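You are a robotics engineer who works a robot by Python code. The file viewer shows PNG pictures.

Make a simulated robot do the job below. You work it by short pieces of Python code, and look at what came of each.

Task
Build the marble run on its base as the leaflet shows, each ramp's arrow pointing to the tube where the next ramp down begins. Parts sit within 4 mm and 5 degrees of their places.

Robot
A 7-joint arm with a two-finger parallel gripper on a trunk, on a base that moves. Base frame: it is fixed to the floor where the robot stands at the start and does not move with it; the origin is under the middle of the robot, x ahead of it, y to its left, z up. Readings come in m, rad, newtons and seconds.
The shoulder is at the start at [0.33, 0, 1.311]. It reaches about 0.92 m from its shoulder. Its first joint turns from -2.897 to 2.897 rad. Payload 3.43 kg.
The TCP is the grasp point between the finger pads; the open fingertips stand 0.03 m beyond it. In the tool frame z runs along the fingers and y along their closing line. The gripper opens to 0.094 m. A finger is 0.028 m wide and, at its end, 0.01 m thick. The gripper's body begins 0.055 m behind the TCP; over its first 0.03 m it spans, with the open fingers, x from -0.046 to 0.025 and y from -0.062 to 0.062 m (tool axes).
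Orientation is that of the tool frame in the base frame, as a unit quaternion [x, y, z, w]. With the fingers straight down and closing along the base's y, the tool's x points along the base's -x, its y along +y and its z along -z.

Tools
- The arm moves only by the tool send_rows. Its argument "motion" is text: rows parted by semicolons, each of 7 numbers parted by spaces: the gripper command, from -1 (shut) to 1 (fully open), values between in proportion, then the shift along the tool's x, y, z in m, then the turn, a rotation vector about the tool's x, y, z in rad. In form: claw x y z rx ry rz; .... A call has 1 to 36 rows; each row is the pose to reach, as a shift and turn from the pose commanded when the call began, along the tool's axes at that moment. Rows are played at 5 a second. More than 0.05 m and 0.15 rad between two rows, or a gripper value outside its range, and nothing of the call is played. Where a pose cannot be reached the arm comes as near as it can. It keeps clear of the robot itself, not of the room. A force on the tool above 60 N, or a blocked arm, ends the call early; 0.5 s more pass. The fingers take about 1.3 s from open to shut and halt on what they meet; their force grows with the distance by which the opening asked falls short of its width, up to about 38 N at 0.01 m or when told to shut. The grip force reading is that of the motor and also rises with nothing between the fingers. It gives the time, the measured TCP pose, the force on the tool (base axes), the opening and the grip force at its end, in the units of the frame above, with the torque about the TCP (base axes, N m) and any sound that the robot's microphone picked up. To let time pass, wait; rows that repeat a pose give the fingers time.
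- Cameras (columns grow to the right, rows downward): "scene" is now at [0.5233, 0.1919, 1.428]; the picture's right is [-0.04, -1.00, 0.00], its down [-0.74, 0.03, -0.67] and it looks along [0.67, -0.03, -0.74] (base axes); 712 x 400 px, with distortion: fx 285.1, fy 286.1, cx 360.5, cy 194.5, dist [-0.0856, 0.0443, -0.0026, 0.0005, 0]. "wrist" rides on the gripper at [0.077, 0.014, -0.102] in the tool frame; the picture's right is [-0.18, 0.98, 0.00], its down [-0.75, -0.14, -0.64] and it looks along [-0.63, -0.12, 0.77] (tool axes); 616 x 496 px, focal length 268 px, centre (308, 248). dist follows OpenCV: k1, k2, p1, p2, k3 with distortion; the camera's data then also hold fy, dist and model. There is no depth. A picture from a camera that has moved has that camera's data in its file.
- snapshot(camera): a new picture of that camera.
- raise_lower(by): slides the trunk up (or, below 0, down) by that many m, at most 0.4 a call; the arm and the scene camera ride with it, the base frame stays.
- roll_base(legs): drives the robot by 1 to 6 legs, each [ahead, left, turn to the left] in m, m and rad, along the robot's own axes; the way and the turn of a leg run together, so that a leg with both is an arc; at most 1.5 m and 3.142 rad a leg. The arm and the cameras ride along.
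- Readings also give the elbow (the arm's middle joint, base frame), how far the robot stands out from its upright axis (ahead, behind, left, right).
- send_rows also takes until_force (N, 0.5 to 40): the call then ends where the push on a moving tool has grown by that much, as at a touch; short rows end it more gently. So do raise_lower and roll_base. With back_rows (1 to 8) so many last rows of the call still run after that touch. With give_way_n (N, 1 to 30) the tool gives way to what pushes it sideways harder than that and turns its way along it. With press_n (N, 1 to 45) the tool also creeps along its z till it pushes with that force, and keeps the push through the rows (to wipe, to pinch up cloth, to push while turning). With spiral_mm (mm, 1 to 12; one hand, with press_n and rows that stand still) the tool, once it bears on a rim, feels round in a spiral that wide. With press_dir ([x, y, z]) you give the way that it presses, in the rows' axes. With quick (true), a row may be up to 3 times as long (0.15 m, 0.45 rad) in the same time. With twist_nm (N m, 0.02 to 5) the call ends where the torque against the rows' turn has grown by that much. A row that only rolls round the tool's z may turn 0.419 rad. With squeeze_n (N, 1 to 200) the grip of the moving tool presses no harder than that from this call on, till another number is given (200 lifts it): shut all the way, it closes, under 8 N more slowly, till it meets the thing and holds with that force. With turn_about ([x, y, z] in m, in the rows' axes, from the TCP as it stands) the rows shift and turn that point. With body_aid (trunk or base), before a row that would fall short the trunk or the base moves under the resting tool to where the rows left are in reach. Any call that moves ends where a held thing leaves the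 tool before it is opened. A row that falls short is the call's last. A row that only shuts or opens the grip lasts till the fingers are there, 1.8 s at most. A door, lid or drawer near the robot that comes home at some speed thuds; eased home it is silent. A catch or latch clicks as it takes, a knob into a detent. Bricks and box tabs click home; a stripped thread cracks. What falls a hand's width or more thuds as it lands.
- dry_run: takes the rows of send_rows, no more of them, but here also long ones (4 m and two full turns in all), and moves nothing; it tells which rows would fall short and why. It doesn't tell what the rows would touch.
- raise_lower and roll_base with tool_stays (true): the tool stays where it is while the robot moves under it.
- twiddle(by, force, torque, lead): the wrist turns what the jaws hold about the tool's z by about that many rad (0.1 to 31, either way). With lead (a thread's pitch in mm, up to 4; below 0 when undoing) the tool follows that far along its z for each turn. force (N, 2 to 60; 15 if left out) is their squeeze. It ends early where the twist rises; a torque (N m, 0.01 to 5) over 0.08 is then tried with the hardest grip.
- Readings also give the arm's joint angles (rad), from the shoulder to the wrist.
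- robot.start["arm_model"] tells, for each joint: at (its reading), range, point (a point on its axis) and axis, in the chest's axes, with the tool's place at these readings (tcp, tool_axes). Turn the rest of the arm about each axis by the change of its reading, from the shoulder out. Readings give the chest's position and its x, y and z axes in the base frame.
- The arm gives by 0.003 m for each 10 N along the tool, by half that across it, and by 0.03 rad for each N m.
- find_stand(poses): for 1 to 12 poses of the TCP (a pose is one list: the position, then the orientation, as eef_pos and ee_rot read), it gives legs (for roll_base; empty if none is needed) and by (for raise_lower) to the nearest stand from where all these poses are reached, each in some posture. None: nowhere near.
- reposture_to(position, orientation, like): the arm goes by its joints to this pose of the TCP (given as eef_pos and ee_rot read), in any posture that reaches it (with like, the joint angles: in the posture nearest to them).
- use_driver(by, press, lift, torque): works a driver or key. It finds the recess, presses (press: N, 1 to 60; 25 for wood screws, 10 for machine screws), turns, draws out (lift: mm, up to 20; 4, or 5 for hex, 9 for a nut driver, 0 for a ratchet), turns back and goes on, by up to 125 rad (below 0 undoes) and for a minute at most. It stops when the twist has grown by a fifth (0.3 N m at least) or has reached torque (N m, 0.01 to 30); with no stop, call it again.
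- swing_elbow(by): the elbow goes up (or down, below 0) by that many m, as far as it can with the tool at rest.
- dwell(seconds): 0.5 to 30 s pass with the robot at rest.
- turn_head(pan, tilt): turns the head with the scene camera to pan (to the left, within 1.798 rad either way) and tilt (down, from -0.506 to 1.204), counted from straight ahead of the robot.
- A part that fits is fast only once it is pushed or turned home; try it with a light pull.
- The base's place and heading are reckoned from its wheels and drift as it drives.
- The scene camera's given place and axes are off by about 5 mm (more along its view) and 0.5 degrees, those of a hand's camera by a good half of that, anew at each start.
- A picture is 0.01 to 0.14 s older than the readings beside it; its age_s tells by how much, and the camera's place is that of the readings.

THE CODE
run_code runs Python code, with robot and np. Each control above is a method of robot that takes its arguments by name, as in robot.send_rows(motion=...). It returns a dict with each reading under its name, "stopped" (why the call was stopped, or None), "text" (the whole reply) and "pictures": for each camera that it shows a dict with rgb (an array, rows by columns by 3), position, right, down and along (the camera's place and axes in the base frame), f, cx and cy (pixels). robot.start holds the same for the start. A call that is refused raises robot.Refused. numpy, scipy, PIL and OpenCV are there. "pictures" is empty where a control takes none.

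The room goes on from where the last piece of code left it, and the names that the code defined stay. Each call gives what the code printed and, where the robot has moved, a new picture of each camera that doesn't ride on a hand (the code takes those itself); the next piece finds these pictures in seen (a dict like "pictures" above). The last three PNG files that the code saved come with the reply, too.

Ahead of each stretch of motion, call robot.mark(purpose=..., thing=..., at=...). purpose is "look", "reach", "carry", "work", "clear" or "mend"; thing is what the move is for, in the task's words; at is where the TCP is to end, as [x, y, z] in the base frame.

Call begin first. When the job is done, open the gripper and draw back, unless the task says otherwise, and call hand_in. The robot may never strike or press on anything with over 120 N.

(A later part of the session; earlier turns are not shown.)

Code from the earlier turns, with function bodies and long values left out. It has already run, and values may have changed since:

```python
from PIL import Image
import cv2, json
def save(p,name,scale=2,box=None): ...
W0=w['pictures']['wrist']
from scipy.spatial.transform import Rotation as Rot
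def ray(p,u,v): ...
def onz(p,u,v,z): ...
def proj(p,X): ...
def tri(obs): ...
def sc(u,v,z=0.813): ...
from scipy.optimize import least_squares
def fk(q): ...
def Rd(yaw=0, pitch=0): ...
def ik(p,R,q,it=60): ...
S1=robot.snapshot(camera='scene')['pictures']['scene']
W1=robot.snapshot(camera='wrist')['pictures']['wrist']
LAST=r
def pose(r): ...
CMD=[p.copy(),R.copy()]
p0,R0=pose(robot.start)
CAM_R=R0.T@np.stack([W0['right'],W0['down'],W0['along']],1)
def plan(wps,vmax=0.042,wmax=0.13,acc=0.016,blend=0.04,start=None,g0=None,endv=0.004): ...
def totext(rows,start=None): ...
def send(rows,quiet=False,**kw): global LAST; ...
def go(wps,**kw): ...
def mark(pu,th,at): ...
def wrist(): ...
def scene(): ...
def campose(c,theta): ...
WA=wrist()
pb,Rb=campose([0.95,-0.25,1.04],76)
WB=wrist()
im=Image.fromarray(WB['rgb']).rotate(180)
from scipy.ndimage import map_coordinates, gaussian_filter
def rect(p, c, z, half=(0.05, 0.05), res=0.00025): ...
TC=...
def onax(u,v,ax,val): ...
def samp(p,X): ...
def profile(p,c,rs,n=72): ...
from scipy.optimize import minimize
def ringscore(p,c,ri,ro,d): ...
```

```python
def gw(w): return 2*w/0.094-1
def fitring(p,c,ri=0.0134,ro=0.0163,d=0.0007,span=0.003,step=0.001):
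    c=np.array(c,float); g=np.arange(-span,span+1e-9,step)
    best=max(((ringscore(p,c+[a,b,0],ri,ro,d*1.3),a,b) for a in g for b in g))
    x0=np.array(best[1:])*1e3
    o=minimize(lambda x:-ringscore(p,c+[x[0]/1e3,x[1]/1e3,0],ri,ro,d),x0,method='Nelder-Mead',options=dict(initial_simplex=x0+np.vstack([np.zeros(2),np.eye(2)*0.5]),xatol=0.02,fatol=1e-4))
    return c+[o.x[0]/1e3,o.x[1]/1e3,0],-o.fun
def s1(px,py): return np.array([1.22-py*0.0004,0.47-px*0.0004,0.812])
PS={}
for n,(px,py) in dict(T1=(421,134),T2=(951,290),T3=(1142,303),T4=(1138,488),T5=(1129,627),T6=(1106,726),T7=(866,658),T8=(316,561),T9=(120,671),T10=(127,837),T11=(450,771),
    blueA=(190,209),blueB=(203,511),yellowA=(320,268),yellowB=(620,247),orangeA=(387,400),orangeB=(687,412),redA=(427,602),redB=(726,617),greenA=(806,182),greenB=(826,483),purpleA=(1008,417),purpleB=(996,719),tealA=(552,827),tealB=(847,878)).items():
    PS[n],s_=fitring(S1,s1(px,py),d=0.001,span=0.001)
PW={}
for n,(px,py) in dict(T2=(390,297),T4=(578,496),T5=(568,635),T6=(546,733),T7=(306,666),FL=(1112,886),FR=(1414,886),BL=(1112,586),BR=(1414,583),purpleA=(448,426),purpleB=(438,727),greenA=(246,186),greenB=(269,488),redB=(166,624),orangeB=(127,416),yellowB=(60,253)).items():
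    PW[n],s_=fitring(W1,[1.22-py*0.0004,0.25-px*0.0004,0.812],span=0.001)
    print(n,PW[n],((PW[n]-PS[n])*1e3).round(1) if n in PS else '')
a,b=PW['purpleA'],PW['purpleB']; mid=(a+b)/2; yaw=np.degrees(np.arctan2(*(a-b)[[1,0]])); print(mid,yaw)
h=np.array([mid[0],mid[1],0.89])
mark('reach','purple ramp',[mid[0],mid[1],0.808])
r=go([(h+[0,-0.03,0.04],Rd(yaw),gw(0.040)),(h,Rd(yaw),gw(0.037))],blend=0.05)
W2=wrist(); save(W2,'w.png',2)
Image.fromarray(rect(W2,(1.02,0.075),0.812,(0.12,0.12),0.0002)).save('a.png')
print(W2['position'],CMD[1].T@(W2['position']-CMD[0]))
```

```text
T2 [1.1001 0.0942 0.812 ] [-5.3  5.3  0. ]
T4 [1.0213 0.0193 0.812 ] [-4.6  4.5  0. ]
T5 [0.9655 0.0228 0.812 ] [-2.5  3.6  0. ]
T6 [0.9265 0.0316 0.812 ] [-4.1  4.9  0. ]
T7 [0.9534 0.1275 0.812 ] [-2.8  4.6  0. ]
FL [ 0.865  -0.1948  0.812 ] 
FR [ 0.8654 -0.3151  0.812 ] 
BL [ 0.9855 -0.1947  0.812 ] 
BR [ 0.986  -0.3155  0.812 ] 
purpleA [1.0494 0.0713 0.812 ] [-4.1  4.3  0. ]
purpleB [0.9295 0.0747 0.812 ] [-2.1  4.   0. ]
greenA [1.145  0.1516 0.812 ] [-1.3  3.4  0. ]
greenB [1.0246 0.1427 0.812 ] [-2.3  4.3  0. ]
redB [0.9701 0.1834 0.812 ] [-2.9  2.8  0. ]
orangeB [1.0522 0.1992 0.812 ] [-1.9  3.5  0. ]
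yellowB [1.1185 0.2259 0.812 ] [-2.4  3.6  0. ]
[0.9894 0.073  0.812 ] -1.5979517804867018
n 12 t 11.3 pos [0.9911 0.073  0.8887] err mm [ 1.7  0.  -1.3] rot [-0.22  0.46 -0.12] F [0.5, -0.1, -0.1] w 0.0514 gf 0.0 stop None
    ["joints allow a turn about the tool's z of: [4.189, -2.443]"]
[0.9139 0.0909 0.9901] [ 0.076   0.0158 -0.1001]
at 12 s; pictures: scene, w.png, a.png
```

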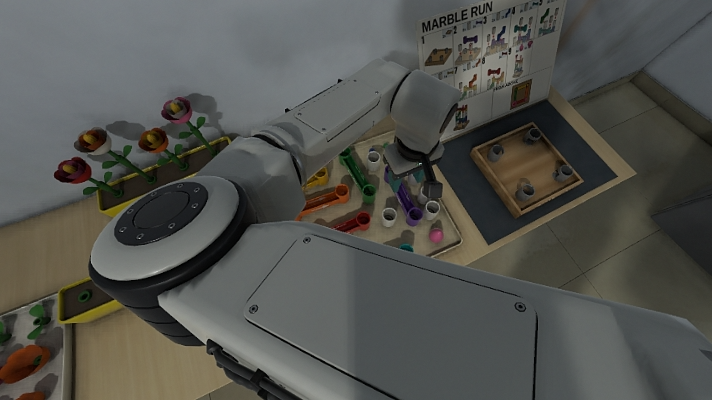

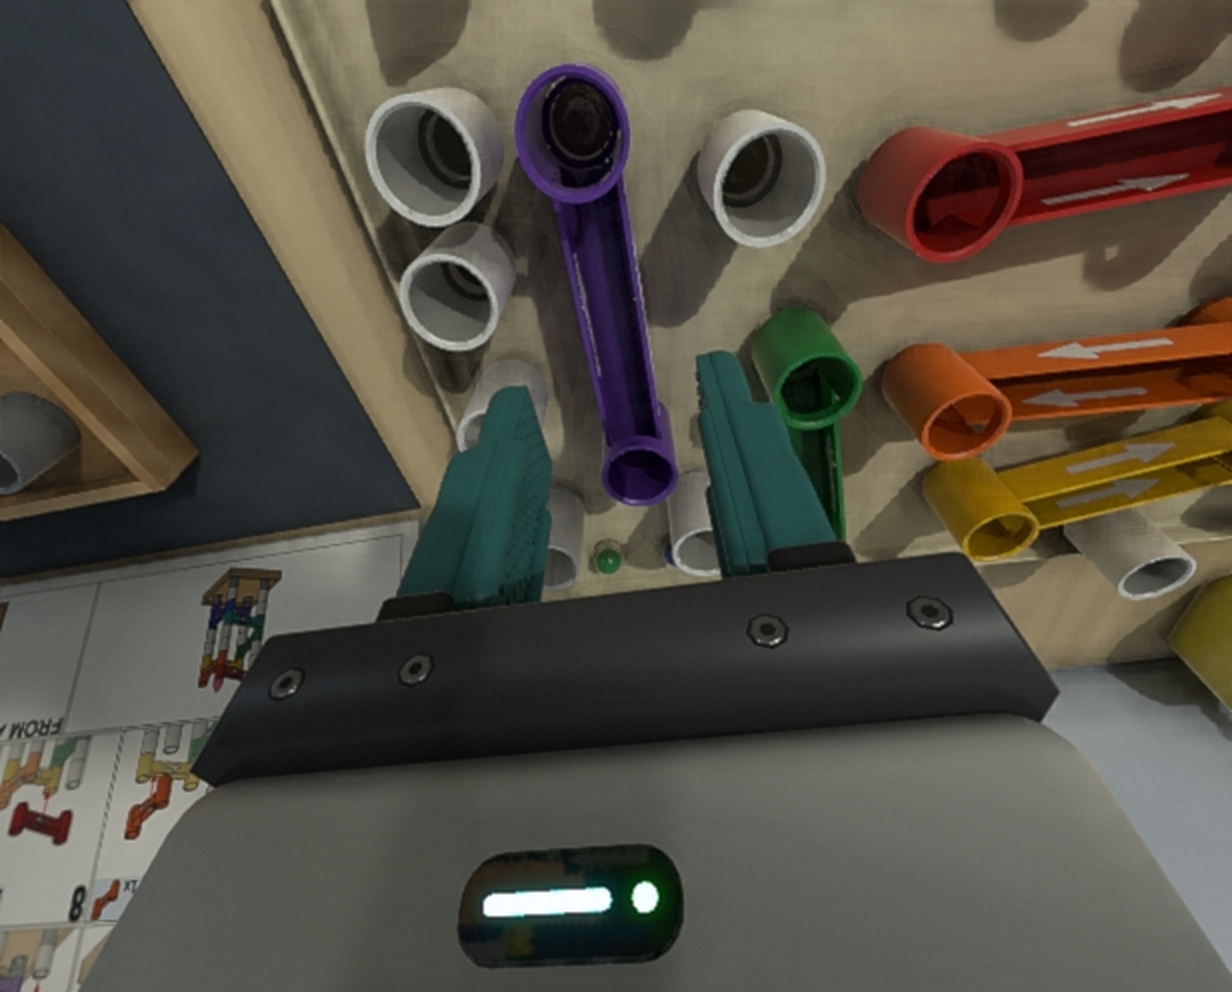

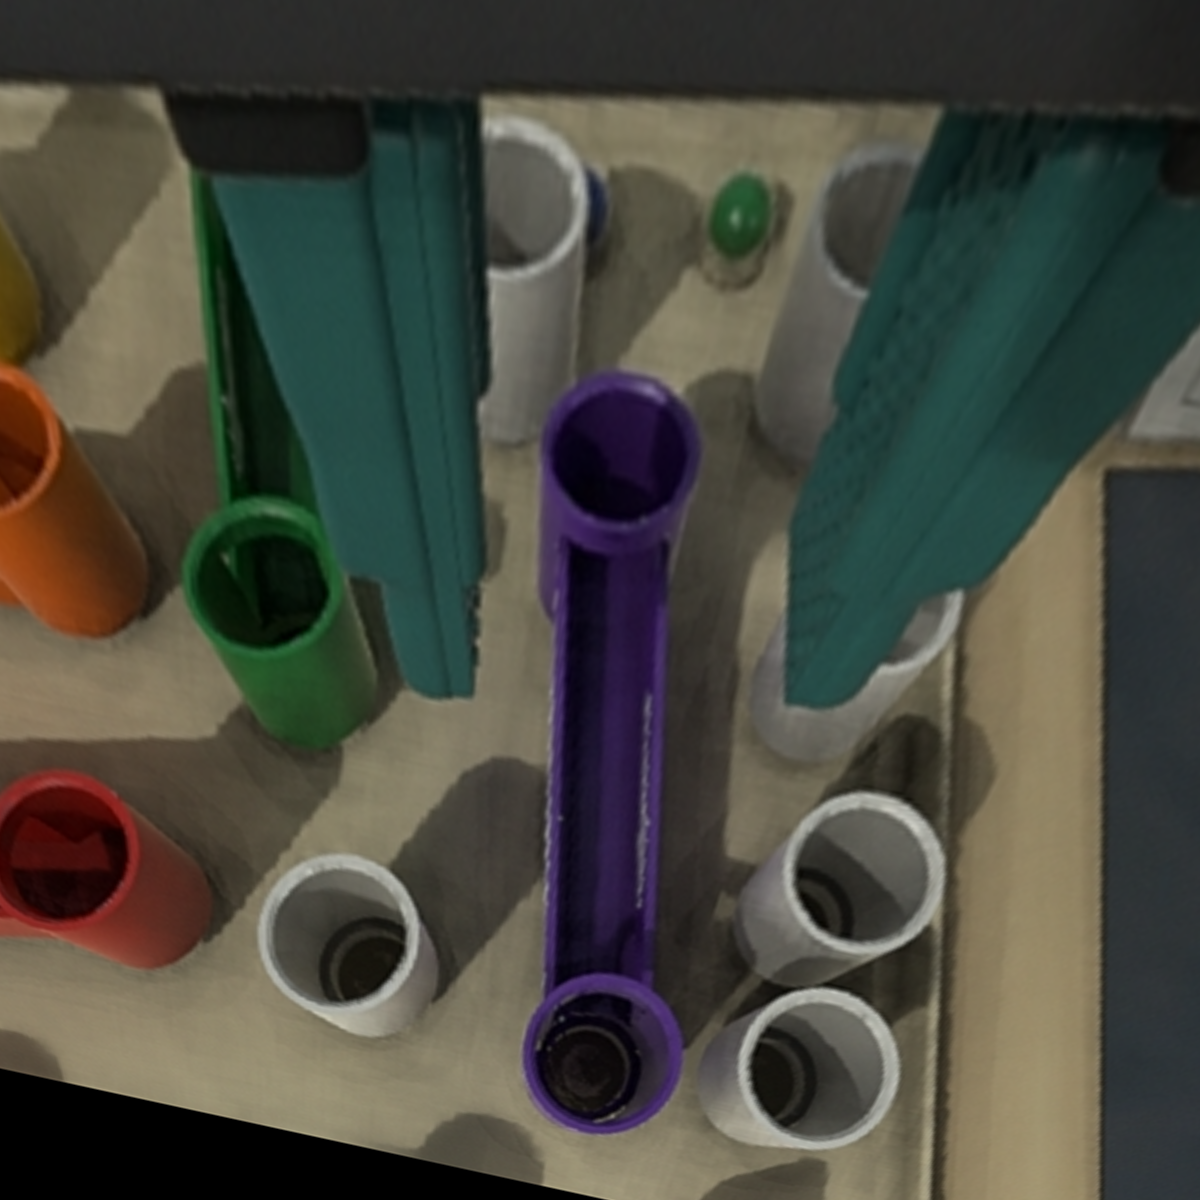

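```python
W2b=wrist()
print(W2b['position'],W2['position'],np.degrees(Rot.from_matrix(np.stack([W2b['right'],W2b['down'],W2b['along']],1)@CAM_R.T@CMD[1].T).as_rotvec()))
def overlay(p,items,name='w.png',scale=3,box=None,rs=(0.0134,0.0163)):
    im=cv2.resize(p['rgb'],None,fx=scale,fy=scale,interpolation=cv2.INTER_CUBIC); im=np.ascontiguousarray(im)
    a=np.arange(24)*2*np.pi/24; D=np.stack([np.cos(a),np.sin(a),0*a],1)
    for c in items:
        for r_ in rs:
            for u,v in proj(p,np.array(c)+r_*D)*scale-0.5: cv2.circle(im,(int(round(u)),int(round(v))),1,(255,255,0),-1)
    im=Image.fromarray(im)
    if box: im=im.crop([b*scale for b in box])
    im.save(name)
P2={}
for n in ('T5','T6','T7','purpleA','purpleB','redB','orangeB','yellowB','greenB'):
    P2[n],s_=fitring(W2b,PW[n],d=0.0005,span=0.003)
    u1=proj(W1,PW[n])[0];u2=proj(W2b,P2[n])[0]
    print(n,P2[n],((P2[n]-PW[n])*1e3).round(1),round(s_,2),tri([(W1,*u1),(W2b,*u2)]))
print(np.linalg.norm(P2['purpleA']-P2['purpleB']))
for n in ('T5','T6','T7','purpleB'):
    c=P2[n]
    o=minimize(lambda x:-ringscore(W2b,c+[x[0]/1e3,x[1]/1e3,0],x[2]/1e3,x[3]/1e3,0.0004),[0,0,13.4,16],method='Nelder-Mead',options=dict(initial_simplex=np.array([0,0,13.4,16])+np.vstack([np.zeros(4),np.eye(4)*0.4]))); print(n,o.x)
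overlay(W2b,P2.values(),box=(150,0,616,310))
for n,(u,v) in dict(R=(697,358),L=(527,388)).items():
    o,d=ray(TC,u/2,v/2); print(n,(o+d*(0.0265-o[2])/d[2])*1e3)
```

```text
[0.9139 0.0909 0.9901] [0.9139 0.0909 0.9901] [-0.0753  0.4081 -0.0167]
T5 [0.9652 0.0225 0.812 ] [-0.2 -0.3  0. ] 4.4 (array([0.9652, 0.0226, 0.8124]), [0.0001, 0.0001])
T6 [0.9262 0.0315 0.812 ] [-0.3 -0.1  0. ] 4.52 (array([0.9264, 0.0316, 0.8122]), [0.0002, 0.0002])
T7 [0.953  0.1273 0.812 ] [-0.4 -0.2  0. ] 4.03 (array([0.9531, 0.1273, 0.8124]), [0.0002, 0.0002])
purpleA [1.0492 0.0711 0.812 ] [-0.2 -0.2  0. ] 2.92 (array([1.0492, 0.0712, 0.8122]), [0.0001, 0.0001])
purpleB [0.9293 0.0746 0.812 ] [-0.2 -0.1  0. ] 3.41 (array([0.9294, 0.0746, 0.8122]), [0.0001, 0.0001])
redB [0.9696 0.183  0.812 ] [-0.5 -0.4  0. ] 3.46 (array([0.9697, 0.1828, 0.8125]), [0.0003, 0.0003])
orangeB [1.0514 0.199  0.812 ] [-0.8 -0.2  0. ] 3.19 (array([1.0527, 0.2001, 0.8107]), [0.0002, 0.0002])
yellowB [1.118  0.2257 0.812 ] [-0.5 -0.2  0. ] 3.03 (array([1.119 , 0.2264, 0.8113]), [0.0001, 0.0001])
greenB [1.0239 0.1426 0.812 ] [-0.7 -0.1  0. ] 2.98 (array([1.0247, 0.1429, 0.8113]), [0.0003, 0.0003])
0.11999770307657981
T5 [ 0.001  -0.02   13.3646 16.2403]
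T6 [ 0.037   0.0091 13.3326 16.2173]
T7 [ 0.0749 -0.0723 13.2994 16.1348]
purpleB [ 0.0441  0.0215 13.3102 16.0009]
R [13.1179 23.6888 26.5   ]
L [ 12.8421 -21.5383  26.5   ]
at 12 s; pictures: w.png
```

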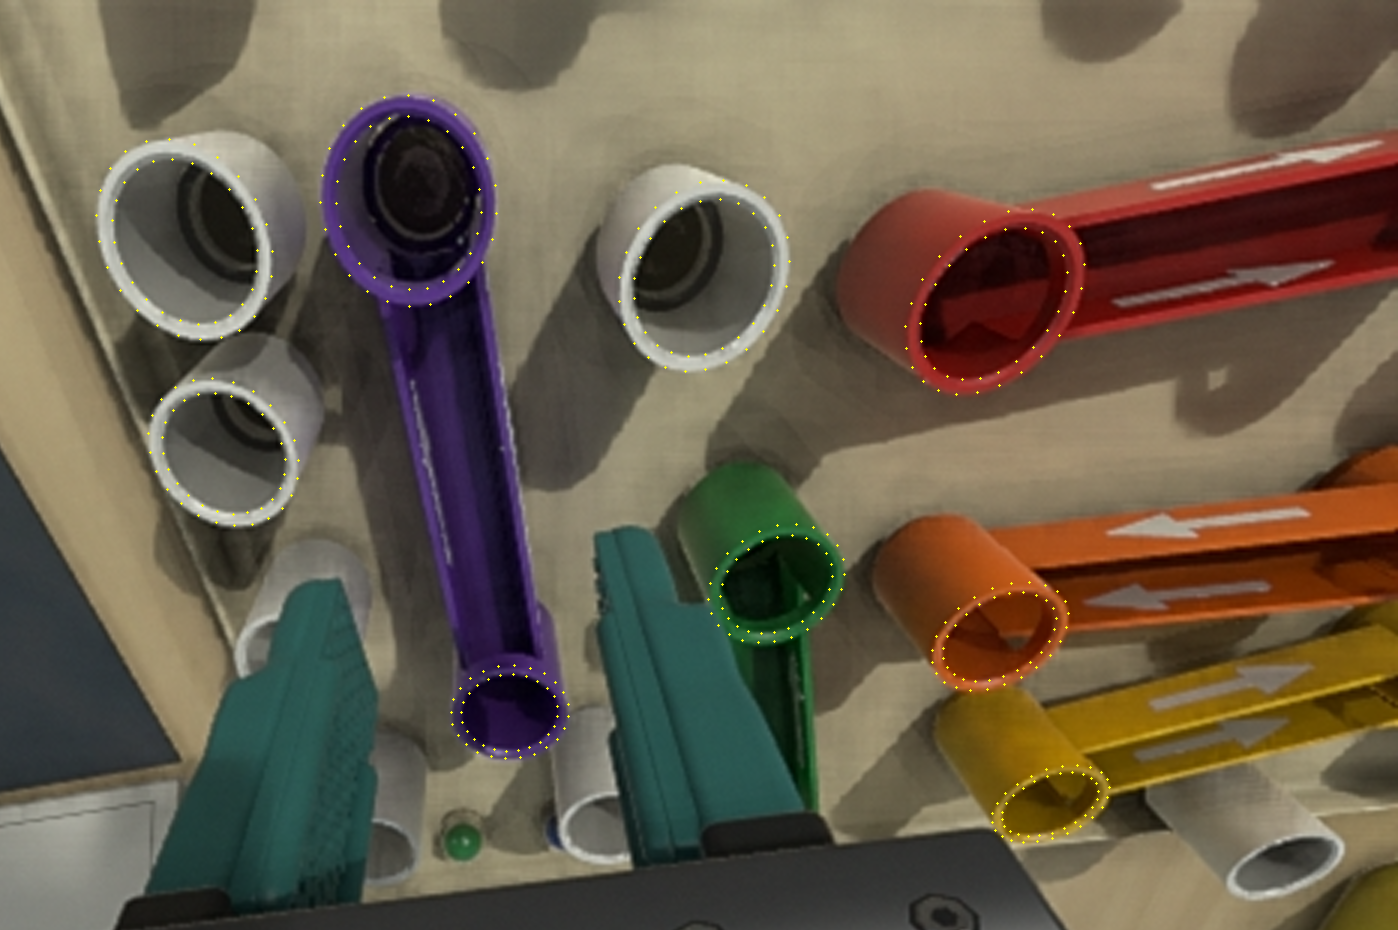

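```python
MT=np.array([0.0773,0.0136,-0.1012]); MR=CAM_R.copy()
U,_,Vt=np.linalg.svd(MR); MR=U@Vt
def tool(w):
    C=np.stack([w['right'],w['down'],w['along']],1); U,_,Vt=np.linalg.svd(C@MR.T); R=U@Vt
    return w['position']-R@MT,R
LOG=[]
def look(pr=True):
    w=wrist(); w['T']=tool(w); p,R=w['T']; LOG.append((w,LAST,CMD[0].copy(),CMD[1].copy()))
    w['err']=p-CMD[0]; w['rerr']=Rot.from_matrix(R@CMD[1].T).as_rotvec()
    if pr: print('  cam-tcp',p,'err mm',(w['err']*1e3).round(1),'rot',np.degrees(w['rerr']).round(2))
    return w
w=look()
a,b=P2['purpleA'],P2['purpleB']; mid=(a+b)/2; yaw=np.degrees(np.arctan2(*(a-b)[[1,0]]))
g=np.array([mid[0],mid[1],0.806])
Rg=Rot.from_rotvec(-w['rerr']).as_matrix()@Rd(yaw)
rows=plan([(g-w['err'],Rg,gw(0.032))],g0=gw(0.032),vmax=0.025,acc=0.008)
r=send(rows)
w=look(); save(w,'w.png',2); print(g)
```

```text
cam-tcp [0.9901 0.075  0.8884] err mm [ 0.6  2.  -1.6] rot [-0.08  0.41 -0.02]
n 6 t 13.1 pos [0.9893 0.0703 0.8068] err mm [ 0.7 -0.5 -0.8] rot [0.04 0.18 0.15] F [1.0, -0.6, 0.2] w 0.0318 gf 0.0 stop None
    ["joints allow a turn about the tool's z of: [4.189, -4.189]"]
  cam-tcp [0.9884 0.0724 0.8072] err mm [-0.2  1.6 -0.5] rot [0.09 0.26 0.02]
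[0.9892 0.0729 0.806 ]
at 13 s; pictures: scene, w.png
```

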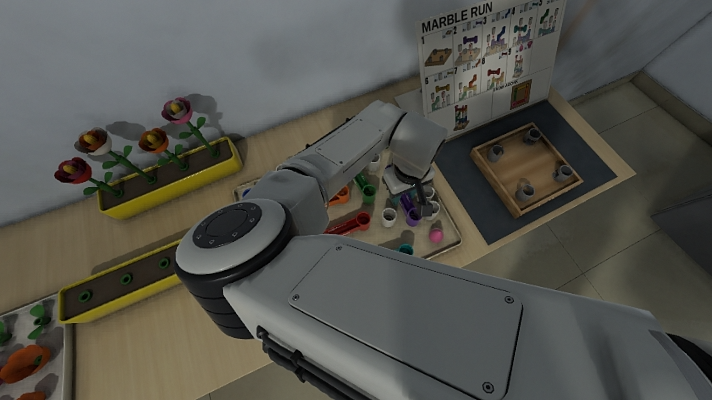

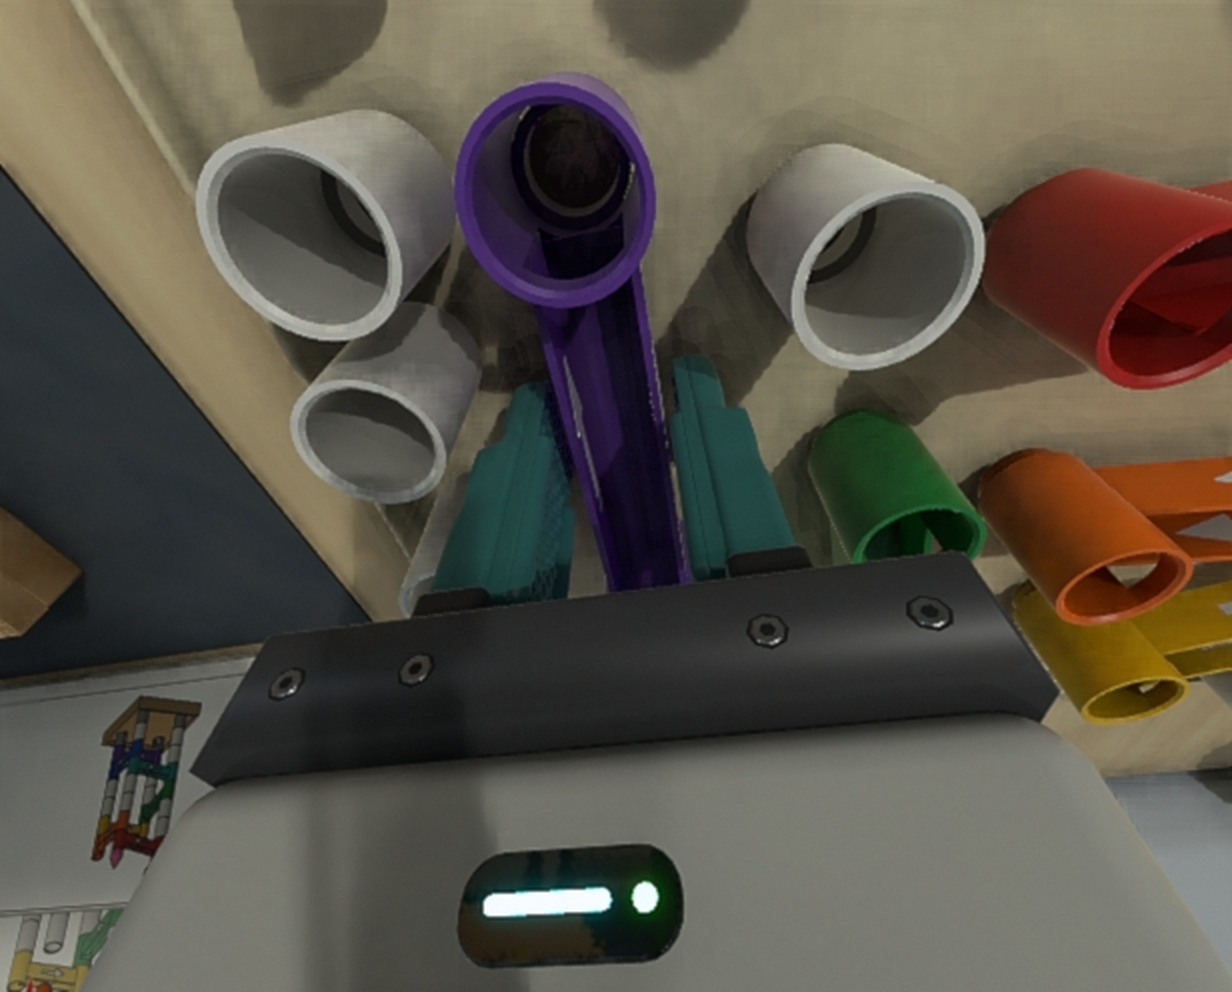

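```python
W3=w
for n,(u,v) in dict(R=(674,362),L=(545,385)).items():
    o,d=ray(TC,u/2,v/2); print(n,(o+d*(0.0265-o[2])/d[2])*1e3)
def fitring3(p,c,ri=0.01335,ro=0.0161,d=0.0004):
    c=np.array(c,float); x0=np.zeros(3)
    o=minimize(lambda x:-ringscore(p,c+x/1e3,ri,ro,d),x0,method='Nelder-Mead',options=dict(initial_simplex=np.vstack([np.zeros(3),np.eye(3)*0.6]),xatol=0.02,fatol=1e-4))
    return c+o.x/1e3,-o.fun
for n in ('T5','T6','T7','purpleB'):
    c,s_=fitring(W3,P2[n],d=0.0004); c3,s3=fitring3(W3,c)
    print(n,((c-P2[n])*1e3).round(1),c3,tri([(W1,*proj(W1,PW[n])[0]),(W2b,*proj(W2b,P2[n])[0]),(W3,*proj(W3,c)[0])]))
r=send([(CMD[0],CMD[1],-1.0)])
w=look(); W4=w; save(w,'w.png',2)
c,s_=fitring(w,P2['purpleB'],d=0.0004); c3,s3=fitring3(w,c); print(c,c3,w['T'][1].T@(c-w['T'][0]))
```

```text
R [13.0981 17.7784 26.5   ]
L [ 12.822 -16.591  26.5  ]
T5 [-0.2 -0.3  0. ] [0.9647 0.0227 0.8127] (array([0.9651, 0.0226, 0.8124]), [0.0003, 0.0001, 0.0003])
T6 [-0.3 -0.3  0. ] [0.9259 0.0317 0.8127] (array([0.9262, 0.0315, 0.8123]), [0.0003, 0.0001, 0.0003])
T7 [-0.1  0.   0. ] [0.9526 0.1271 0.8127] (array([0.9531, 0.1274, 0.812 ]), [0.0003, 0.0001, 0.0002])
purpleB [-0.2 -0.2  0. ] [0.929  0.0745 0.8122] (array([0.9293, 0.0745, 0.8122]), [0.0002, 0.0001, 0.0002])
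n 1 t 14.1 pos [0.9893 0.0712 0.8089] err mm [0.7 0.4 1.3] rot [ 0.15  0.29 -0.08] F [0.1, 0.4, -0.1] w 0.0223 gf 37.8 stop None
    ['mean force: [-0.01, -0.33, 0.21]', "joints allow a turn about the tool's z of: [4.189, -4.189]"]
  cam-tcp [0.9884 0.0717 0.8072] err mm [-0.3  0.8 -0.5] rot [-0.01  0.21  0.12]
[0.9288 0.0728 0.812 ] [0.9289 0.0727 0.8114] [ 0.0595 -0.0005 -0.0051]
at 14 s; pictures: scene, w.png
```

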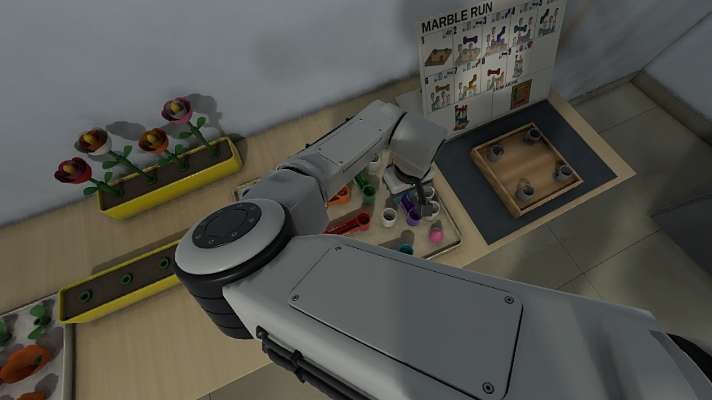

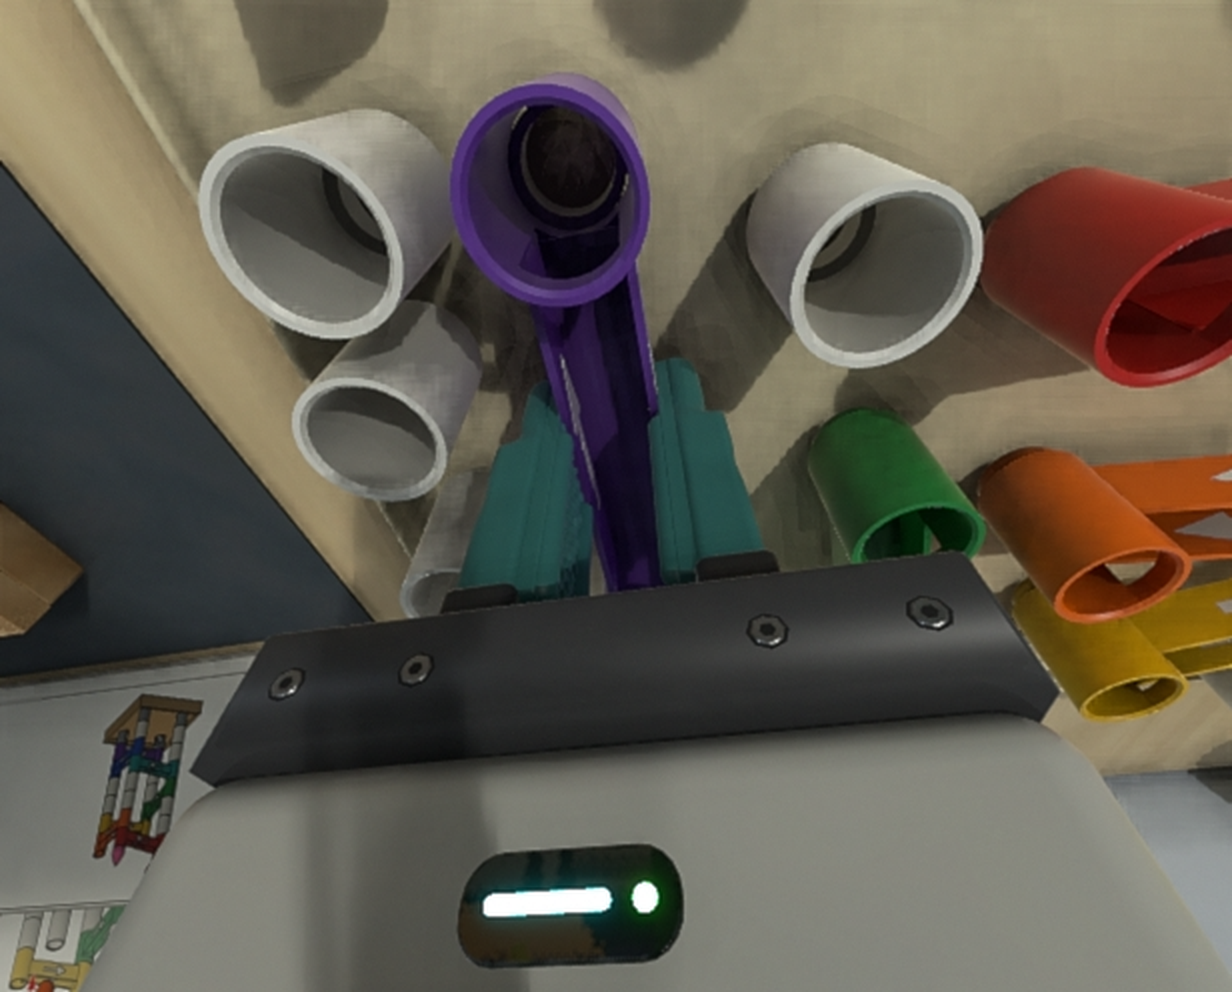

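```python
MT=np.array([0.0773,0.0141,-0.1012])
COL={k:PW[k][:2].copy() for k in ('FL','FR','BL','BR')}
def ramp_target(a,b):  # tool x points from column a to column b
    d=COL[b]-COL[a]; return (COL[a]+COL[b])/2,(np.degrees(np.arctan2(d[1],d[0]))-180+270)%360-270
m,yw=ramp_target('BR','BL'); print(m,yw)
h=np.r_[m,0.885]
mark('carry','purple ramp',np.r_[m,0.85])
p=CMD[0].copy()
r=go([(p+[0,0,0.105],CMD[1],-1),(h+[0,0,0.03],Rd(yw),-1),(h,Rd(yw),-1)],blend=[0.045,0.03])
w=look(); W5=w; save(w,'w.png',2)
for n in ('FL','FR','BL'):
    c,s_=fitring(w,np.r_[COL[n],0.8128],d=0.0005,span=0.004); print(n,c,((c[:2]-COL[n])*1e3).round(1),s_)
```

```text
[ 0.9858 -0.2551] -89.77214578432478
n 18 t 18.1 pos [ 0.9859 -0.2532  0.8833] err mm [ 0.1  1.9 -1.7] rot [-0.08 -0.08  0.1 ] F [0.5, 0.4, 0.5] w 0.0223 gf 37.8 stop None
    ["joints allow a turn about the tool's z of: [2.793, -3.665]"]
  cam-tcp [ 0.9858 -0.2538  0.8836] err mm [ 0.1  1.2 -1.4] rot [-0.08 -0.1   0.19]
FL [ 0.8645 -0.1975  0.8128] [-0.6 -2.7] 3.8169432550980344
FR [ 0.8647 -0.3174  0.8128] [-0.7 -2.2] 3.0307692562837785
BL [ 0.982  -0.1988  0.8128] [-3.5 -4.1] 3.579724393653367
at 18 s; pictures: scene, w.png
```

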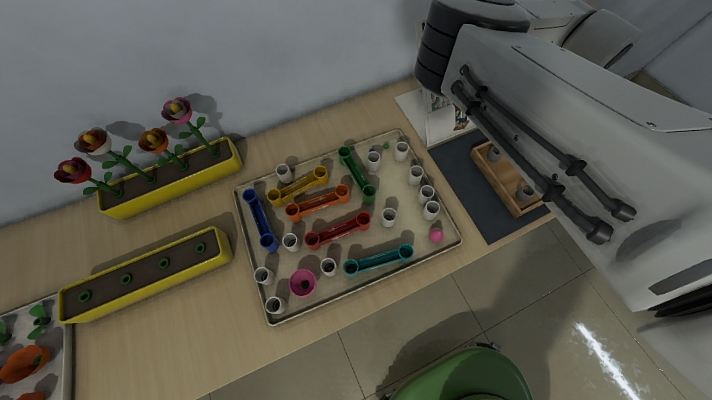

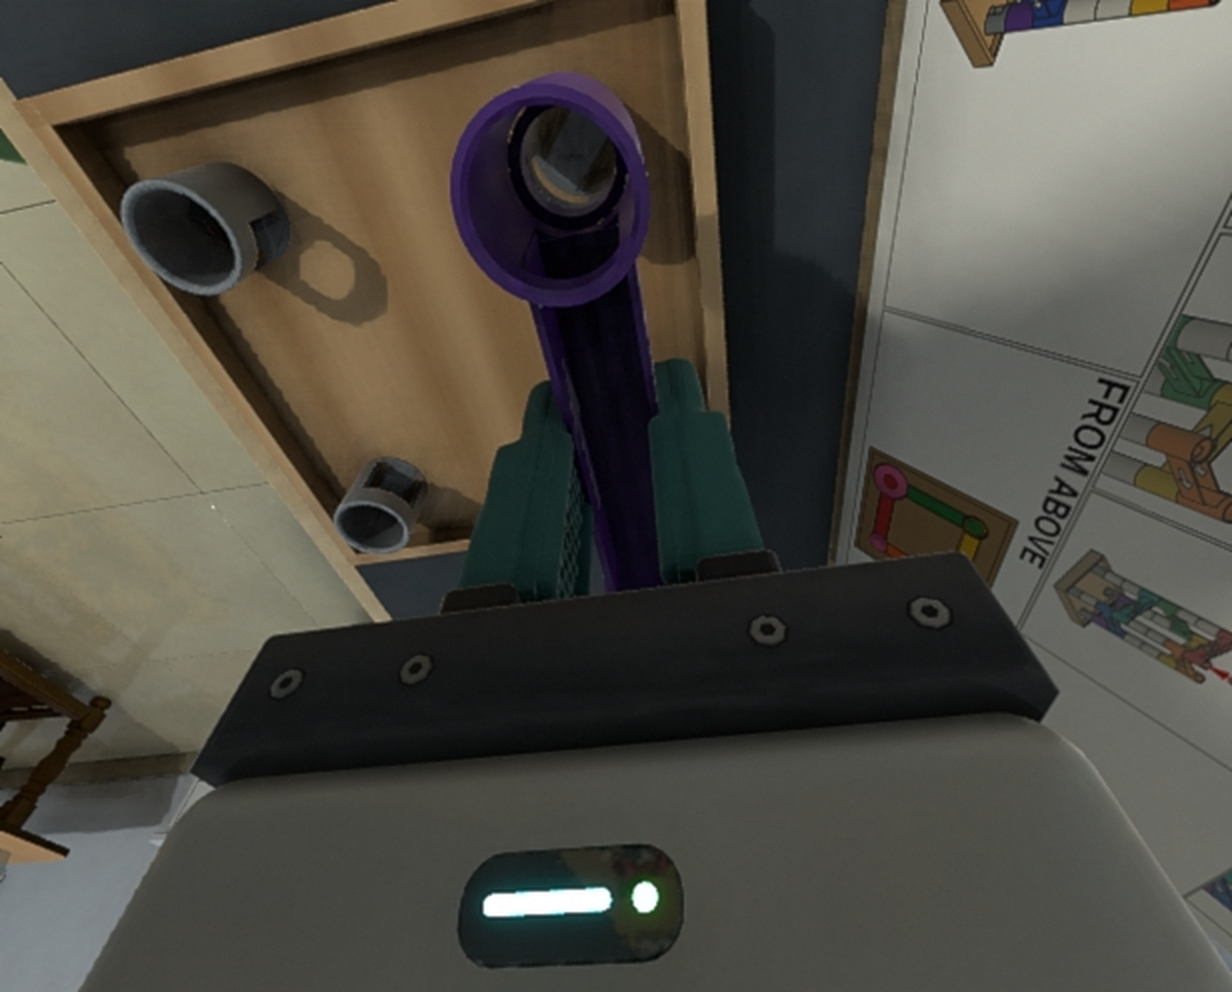

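```python
def Cm(w):
    U,_,Vt=np.linalg.svd(np.stack([w['right'],w['down'],w['along']],1)); return U@Vt
ms=[];rs=[]
for w_,rd in [(W0,(p0,R0))]+[(x,x['tcp']) for x in (W1,WA,WB,W2,W3,W4,W5)]:
    ms.append(rd[1].T@(w_['position']-rd[0])); rs.append(Rot.from_matrix(rd[1].T@Cm(w_)@MR.T).as_rotvec())
print(np.mean(ms,0),np.std(ms,0),np.degrees(np.mean(rs,0)),np.degrees(np.std(rs,0)))
OBS=[]
def addobs(w,n,c,wt=1.0): OBS.append((w.get('raw',w),n,proj(w,c)[0],wt))
for n in ('T5','T6','T7','purpleA','purpleB','redB','orangeB','yellowB','greenB','FL','FR','BL','BR'): addobs(W1,n,PW[n],0.6)
for n in P2: addobs(W2b,n,P2[n])
for n in ('T5','T6','T7','purpleB','orangeB','yellowB'):
    c,_=fitring(W3,P2[n],d=0.0004,span=0.001); addobs(W3,n,c)
for n in ('FL','FR'):
    c,_=fitring(W5,np.r_[COL[n]+[-0.0006,-0.0025],0.8128],d=0.0005,span=0.001); addobs(W5,n,c)
def corr(w,x):
    C=Cm(w); Rt=C@MR.T; C2=Rt@Rot.from_rotvec(x[3:6]).as_matrix()@MR
    o=dict(w); o.update(position=w['position']+Rt@x[:3],right=C2[:,0],down=C2[:,1],along=C2[:,2],raw=w); return o
def bundle(init):
    names=sorted({o[1] for o in OBS}); X0=np.array([init[n] for n in names])
    def res(z):
        X=dict(zip(names,z[6:].reshape(-1,3))); cache={}; R=[]
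        for w,n,uv,wt in OBS:
            if id(w) not in cache: cache[id(w)]=corr(w,z[:6])
            R+=list((proj(cache[id(w)],X[n])[0]-uv)*wt/0.2)
        R+=list(z[:3]/0.0025)+list(z[3:6]/np.radians(0.25))
        for grp in ([n for n in names if n in ('FL','FR','BL','BR')],[n for n in names if n[0]=='T' or n[-1] in 'AB']):
            zz=np.array([X[n][2] for n in grp]); R+=list((zz-zz.mean())/0.0001)
        for a,b in (('FL','FR'),('FL','BL'),('BL','BR'),('FR','BR'),('purpleA','purpleB')): R.append((np.linalg.norm(X[a]-X[b])-0.12)/0.0001)
        return np.array(R)
    o=least_squares(res,np.r_[np.zeros(6),X0.ravel()],x_scale=0.001,loss='soft_l1')
    cov=np.linalg.inv(o.jac.T@o.jac)
    print('mount mm',o.x[:3]*1e3,'deg',np.degrees(o.x[3:6]),'sd',np.sqrt(np.diag(cov))[:3]*1e3,np.degrees(np.sqrt(np.diag(cov))[3:6]),'rms',np.sqrt(np.mean(o.fun**2)))
    return o.x[:6],dict(zip(names,o.x[6:].reshape(-1,3)))
XC,PX=bundle(PW)
for k,v in PX.items(): print(k,v)
```

```text
[ 0.0778  0.0151 -0.1009] [0.0009 0.0008 0.0008] [-0.008   0.0122 -0.012 ] [0.0824 0.0678 0.1079]
mount mm [ 1.3835 -0.9565  1.1729] deg [ 0.0375  0.0745 -0.0434] sd [0.3587 0.286  2.8375] [0.0269 0.0407 0.0561] rms 0.50447300386463
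BL [ 0.9833 -0.1959  0.8115]
BR [ 0.9837 -0.3159  0.8115]
FL [ 0.8633 -0.196   0.8115]
FR [ 0.8637 -0.316   0.8115]
T5 [0.9635 0.0214 0.8109]
T6 [0.9245 0.0304 0.8109]
T7 [0.9513 0.1263 0.8109]
greenB [1.0222 0.1416 0.8109]
orangeB [1.0496 0.1977 0.8109]
purpleA [1.0475 0.0702 0.8109]
purpleB [0.9275 0.0735 0.8109]
redB [0.9678 0.1819 0.8109]
yellowB [1.1161 0.2244 0.8109]
at 18 s; pictures: none, as the robot has not moved
```

```python
MT=np.array([0.0778,0.0151,-0.1009])+XC[:3]
MRc=Rot.from_rotvec(XC[3:6]).as_matrix()@MR
def fix(w):
    o=corr(w.get('raw',w),XC); R=Cm(o)@MRc.T; o['T']=(o['position']-R@MT,R); return o
def look(pr=True):
    w=fix(wrist()); p,R=w['T']
    w['err']=p-CMD[0]; w['rerr']=Rot.from_matrix(R@CMD[1].T).as_rotvec(); LOG.append((w,LAST,CMD[0].copy(),CMD[1].copy()))
    if pr: print('  cam-tcp',p,'err mm',(w['err']*1e3).round(1),'rot',np.degrees(w['rerr']).round(2))
    return w
ZT=0.8109; ZS=0.8115
COL={k:PX[k][:2].copy() for k in ('FL','FR','BL','BR')}
def intool(w,c): return w['T'][1].T@(np.array(c)-w['T'][0])
def inworld(w,t): return w['T'][0]+w['T'][1]@np.array(t)
w4=fix(W4); c,_=fitring(w4,[0.9272,0.0717,ZT],d=0.0004,span=0.001); hand=intool(w4,c); print(hand)
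w=look(); c,_=fitring(w,inworld(w,hand),d=0.0004,span=0.001); hand=intool(w,c); print(hand,intool(w,fitring3(w,c)[0]))
m,yw=ramp_target('BR','BL')
cen=hand-[0.06,0,0]; cen[1]=0
Rt=Rd(yw); ztop=ZS+0.05   # top of the part when its foot meets the socket's rim
tgt=np.r_[m,ztop]-Rt@cen; print(m,yw,tgt,(tgt-w['T'][0])*1e3)
Rc=Rot.from_rotvec(-w['rerr']).as_matrix()@Rt; tc=tgt-w['err']
zs=list(np.arange(CMD[0][2]-0.005,tc[2]+0.003,-0.005))+list(np.arange(tc[2]+0.002,tc[2]-0.0161,-0.002))
rows=[(np.r_[tc[:2],z],Rc,-1) for z in zs]
r=send(rows,until_force=6)
w=look(); save(w,'w.png',2); print('top z',inworld(w,hand), r['wrist_torque'])
print(intool(w,fitring3(w,inworld(w,hand))[0]))
```

```text
[ 0.0616  0.     -0.0037]
  cam-tcp [ 0.9848 -0.2543  0.8839] err mm [-0.9  0.7 -1.1] rot [-0.08 -0.1   0.19]
[ 0.0617  0.0003 -0.0037] [ 0.0615  0.0001 -0.0031]
[ 0.9835 -0.2559] -89.78444911043078 [ 0.9835 -0.2576  0.8578] [ -1.3485  -3.2688 -26.0413]
n 14 t 20.6 pos [ 0.9855 -0.2578  0.8556] err mm [ 1.1  0.5 12.6] rot [0.25 0.39 0.22] F [0.1, 2.0, -0.4] w 0.0223 gf 37.7 stop stopped in row 10: the force on the tool changed by as much as was asked; the commanded pose now lies on the row's line, as far along as the tool got
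    ["joints allow a turn about the tool's z of: [2.793, -3.665]", "stopped in row 10: the force on the tool changed by as much as was asked; the commanded pose now lies on the row's line, as far along as the tool got"]
  cam-tcp [ 0.9849 -0.258   0.8531] err mm [-0.6 -0.2 -2.5] rot [ 0.07 -0.23 -0.06]
top z [ 0.985  -0.1963  0.8572] [0.1, 0.06, -0.04]
[ 0.0615  0.     -0.0031]
at 21 s; pictures: scene, w.png
```

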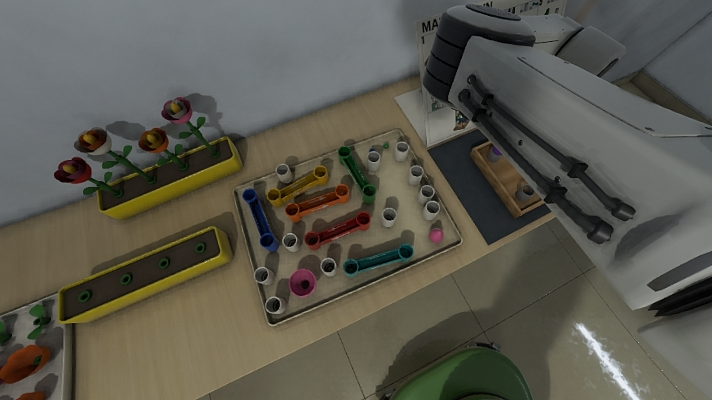

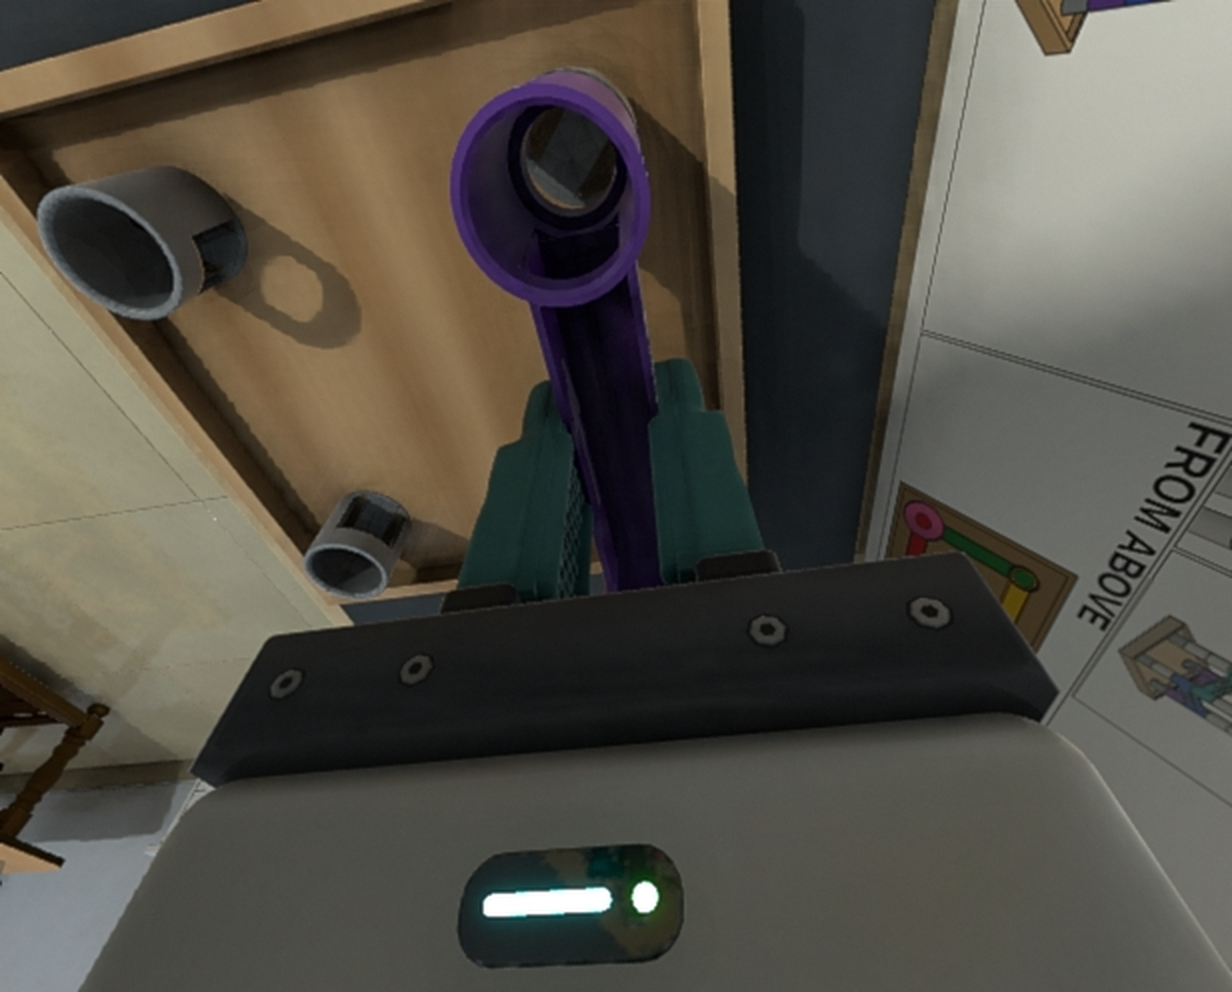

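```python
W6=look()
for n in ('FL','FR'):
    c,s_=fitring(W6,np.r_[COL[n],ZS],d=0.0005,span=0.003); print(n,c,((c[:2]-COL[n])*1e3).round(1),s_)
def sideview(p,c,z0,z1,half=0.03,res=0.0001):
    # picture on the vertical plane through c that faces the camera
    d=np.array(p['position'][:2])-np.array(c[:2]); d/=np.linalg.norm(d); t=np.array([-d[1],d[0]])
    S,Z=np.meshgrid(np.arange(-half,half,res),np.arange(z1,z0,-res))
    X=np.stack([c[0]+S.ravel()*t[0],c[1]+S.ravel()*t[1],Z.ravel()],1); uv=proj(p,X)-0.5
    return cv2.remap(p['rgb'],uv[:,0].reshape(S.shape).astype(np.float32),uv[:,1].reshape(S.shape).astype(np.float32),cv2.INTER_CUBIC)
def rings(p,items,name,scale=5,box=None):
    im=np.ascontiguousarray(cv2.resize(p['rgb'],None,fx=scale,fy=scale,interpolation=cv2.INTER_CUBIC))
    im=(255*(im/255.)**0.7).astype(np.uint8)
    a=np.arange(36)*2*np.pi/36; D=np.stack([np.cos(a),np.sin(a),0*a],1)
    for c,r_,col in items:
        for u,v in proj(p,np.array(c)+r_*D)*scale-0.5: cv2.circle(im,(int(round(u)),int(round(v))),1,col,-1)
    im=Image.fromarray(im)
    if box: im=im.crop([b*scale for b in box])
    im.save(name)
w3=fix(W3)
def edge(p,c,r_,d=0.0004):
    P=profile(p,c,[r_-d,r_+d]); return np.linalg.norm(P[1]-P[0],axis=1)
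c=PX['purpleB']
best=sorted([(np.median(edge(w3,[c[0],c[1],z],r_)),z,r_) for z in np.arange(0.752,0.785,0.001) for r_ in np.arange(0.007,0.0145,0.00025)])[::-1][:12]
print(np.array(best))
it=[]
for n in ('T6','T7','redB','orangeB'):
    it+=[(np.r_[PX[n][:2],0.766],0.016,(255,255,0))]
rings(w3,it,'a.png',3,(90,20,616,320))
save((255*(W6['rgb']/255.)**0.6).astype(np.uint8),'w.png',8,(210,20,340,165))
save(seen['scene'],'s.png',10,(455,115,565,225))
```

```text
cam-tcp [ 0.9849 -0.258   0.8531] err mm [-0.6 -0.2 -2.5] rot [ 0.07 -0.23 -0.06]
FL [ 0.8663 -0.1956  0.8115] [3.  0.4] 3.6654225041663713
FR [ 0.8661 -0.3142  0.8115] [2.4 1.8] 2.8823981981353404
[[3.3283 0.767  0.011 ]
 [3.227  0.766  0.0113]
 [3.1556 0.768  0.011 ]
 [3.1026 0.769  0.0108]
 [3.1    0.77   0.0105]
 [3.0951 0.768  0.0108]
 [3.0207 0.766  0.011 ]
 [3.0132 0.765  0.0115]
 [2.9424 0.767  0.0113]
 [2.8423 0.765  0.0113]
 [2.8291 0.761  0.0105]
 [2.8202 0.769  0.0105]]
at 21 s; pictures: a.png, w.png, s.png
```

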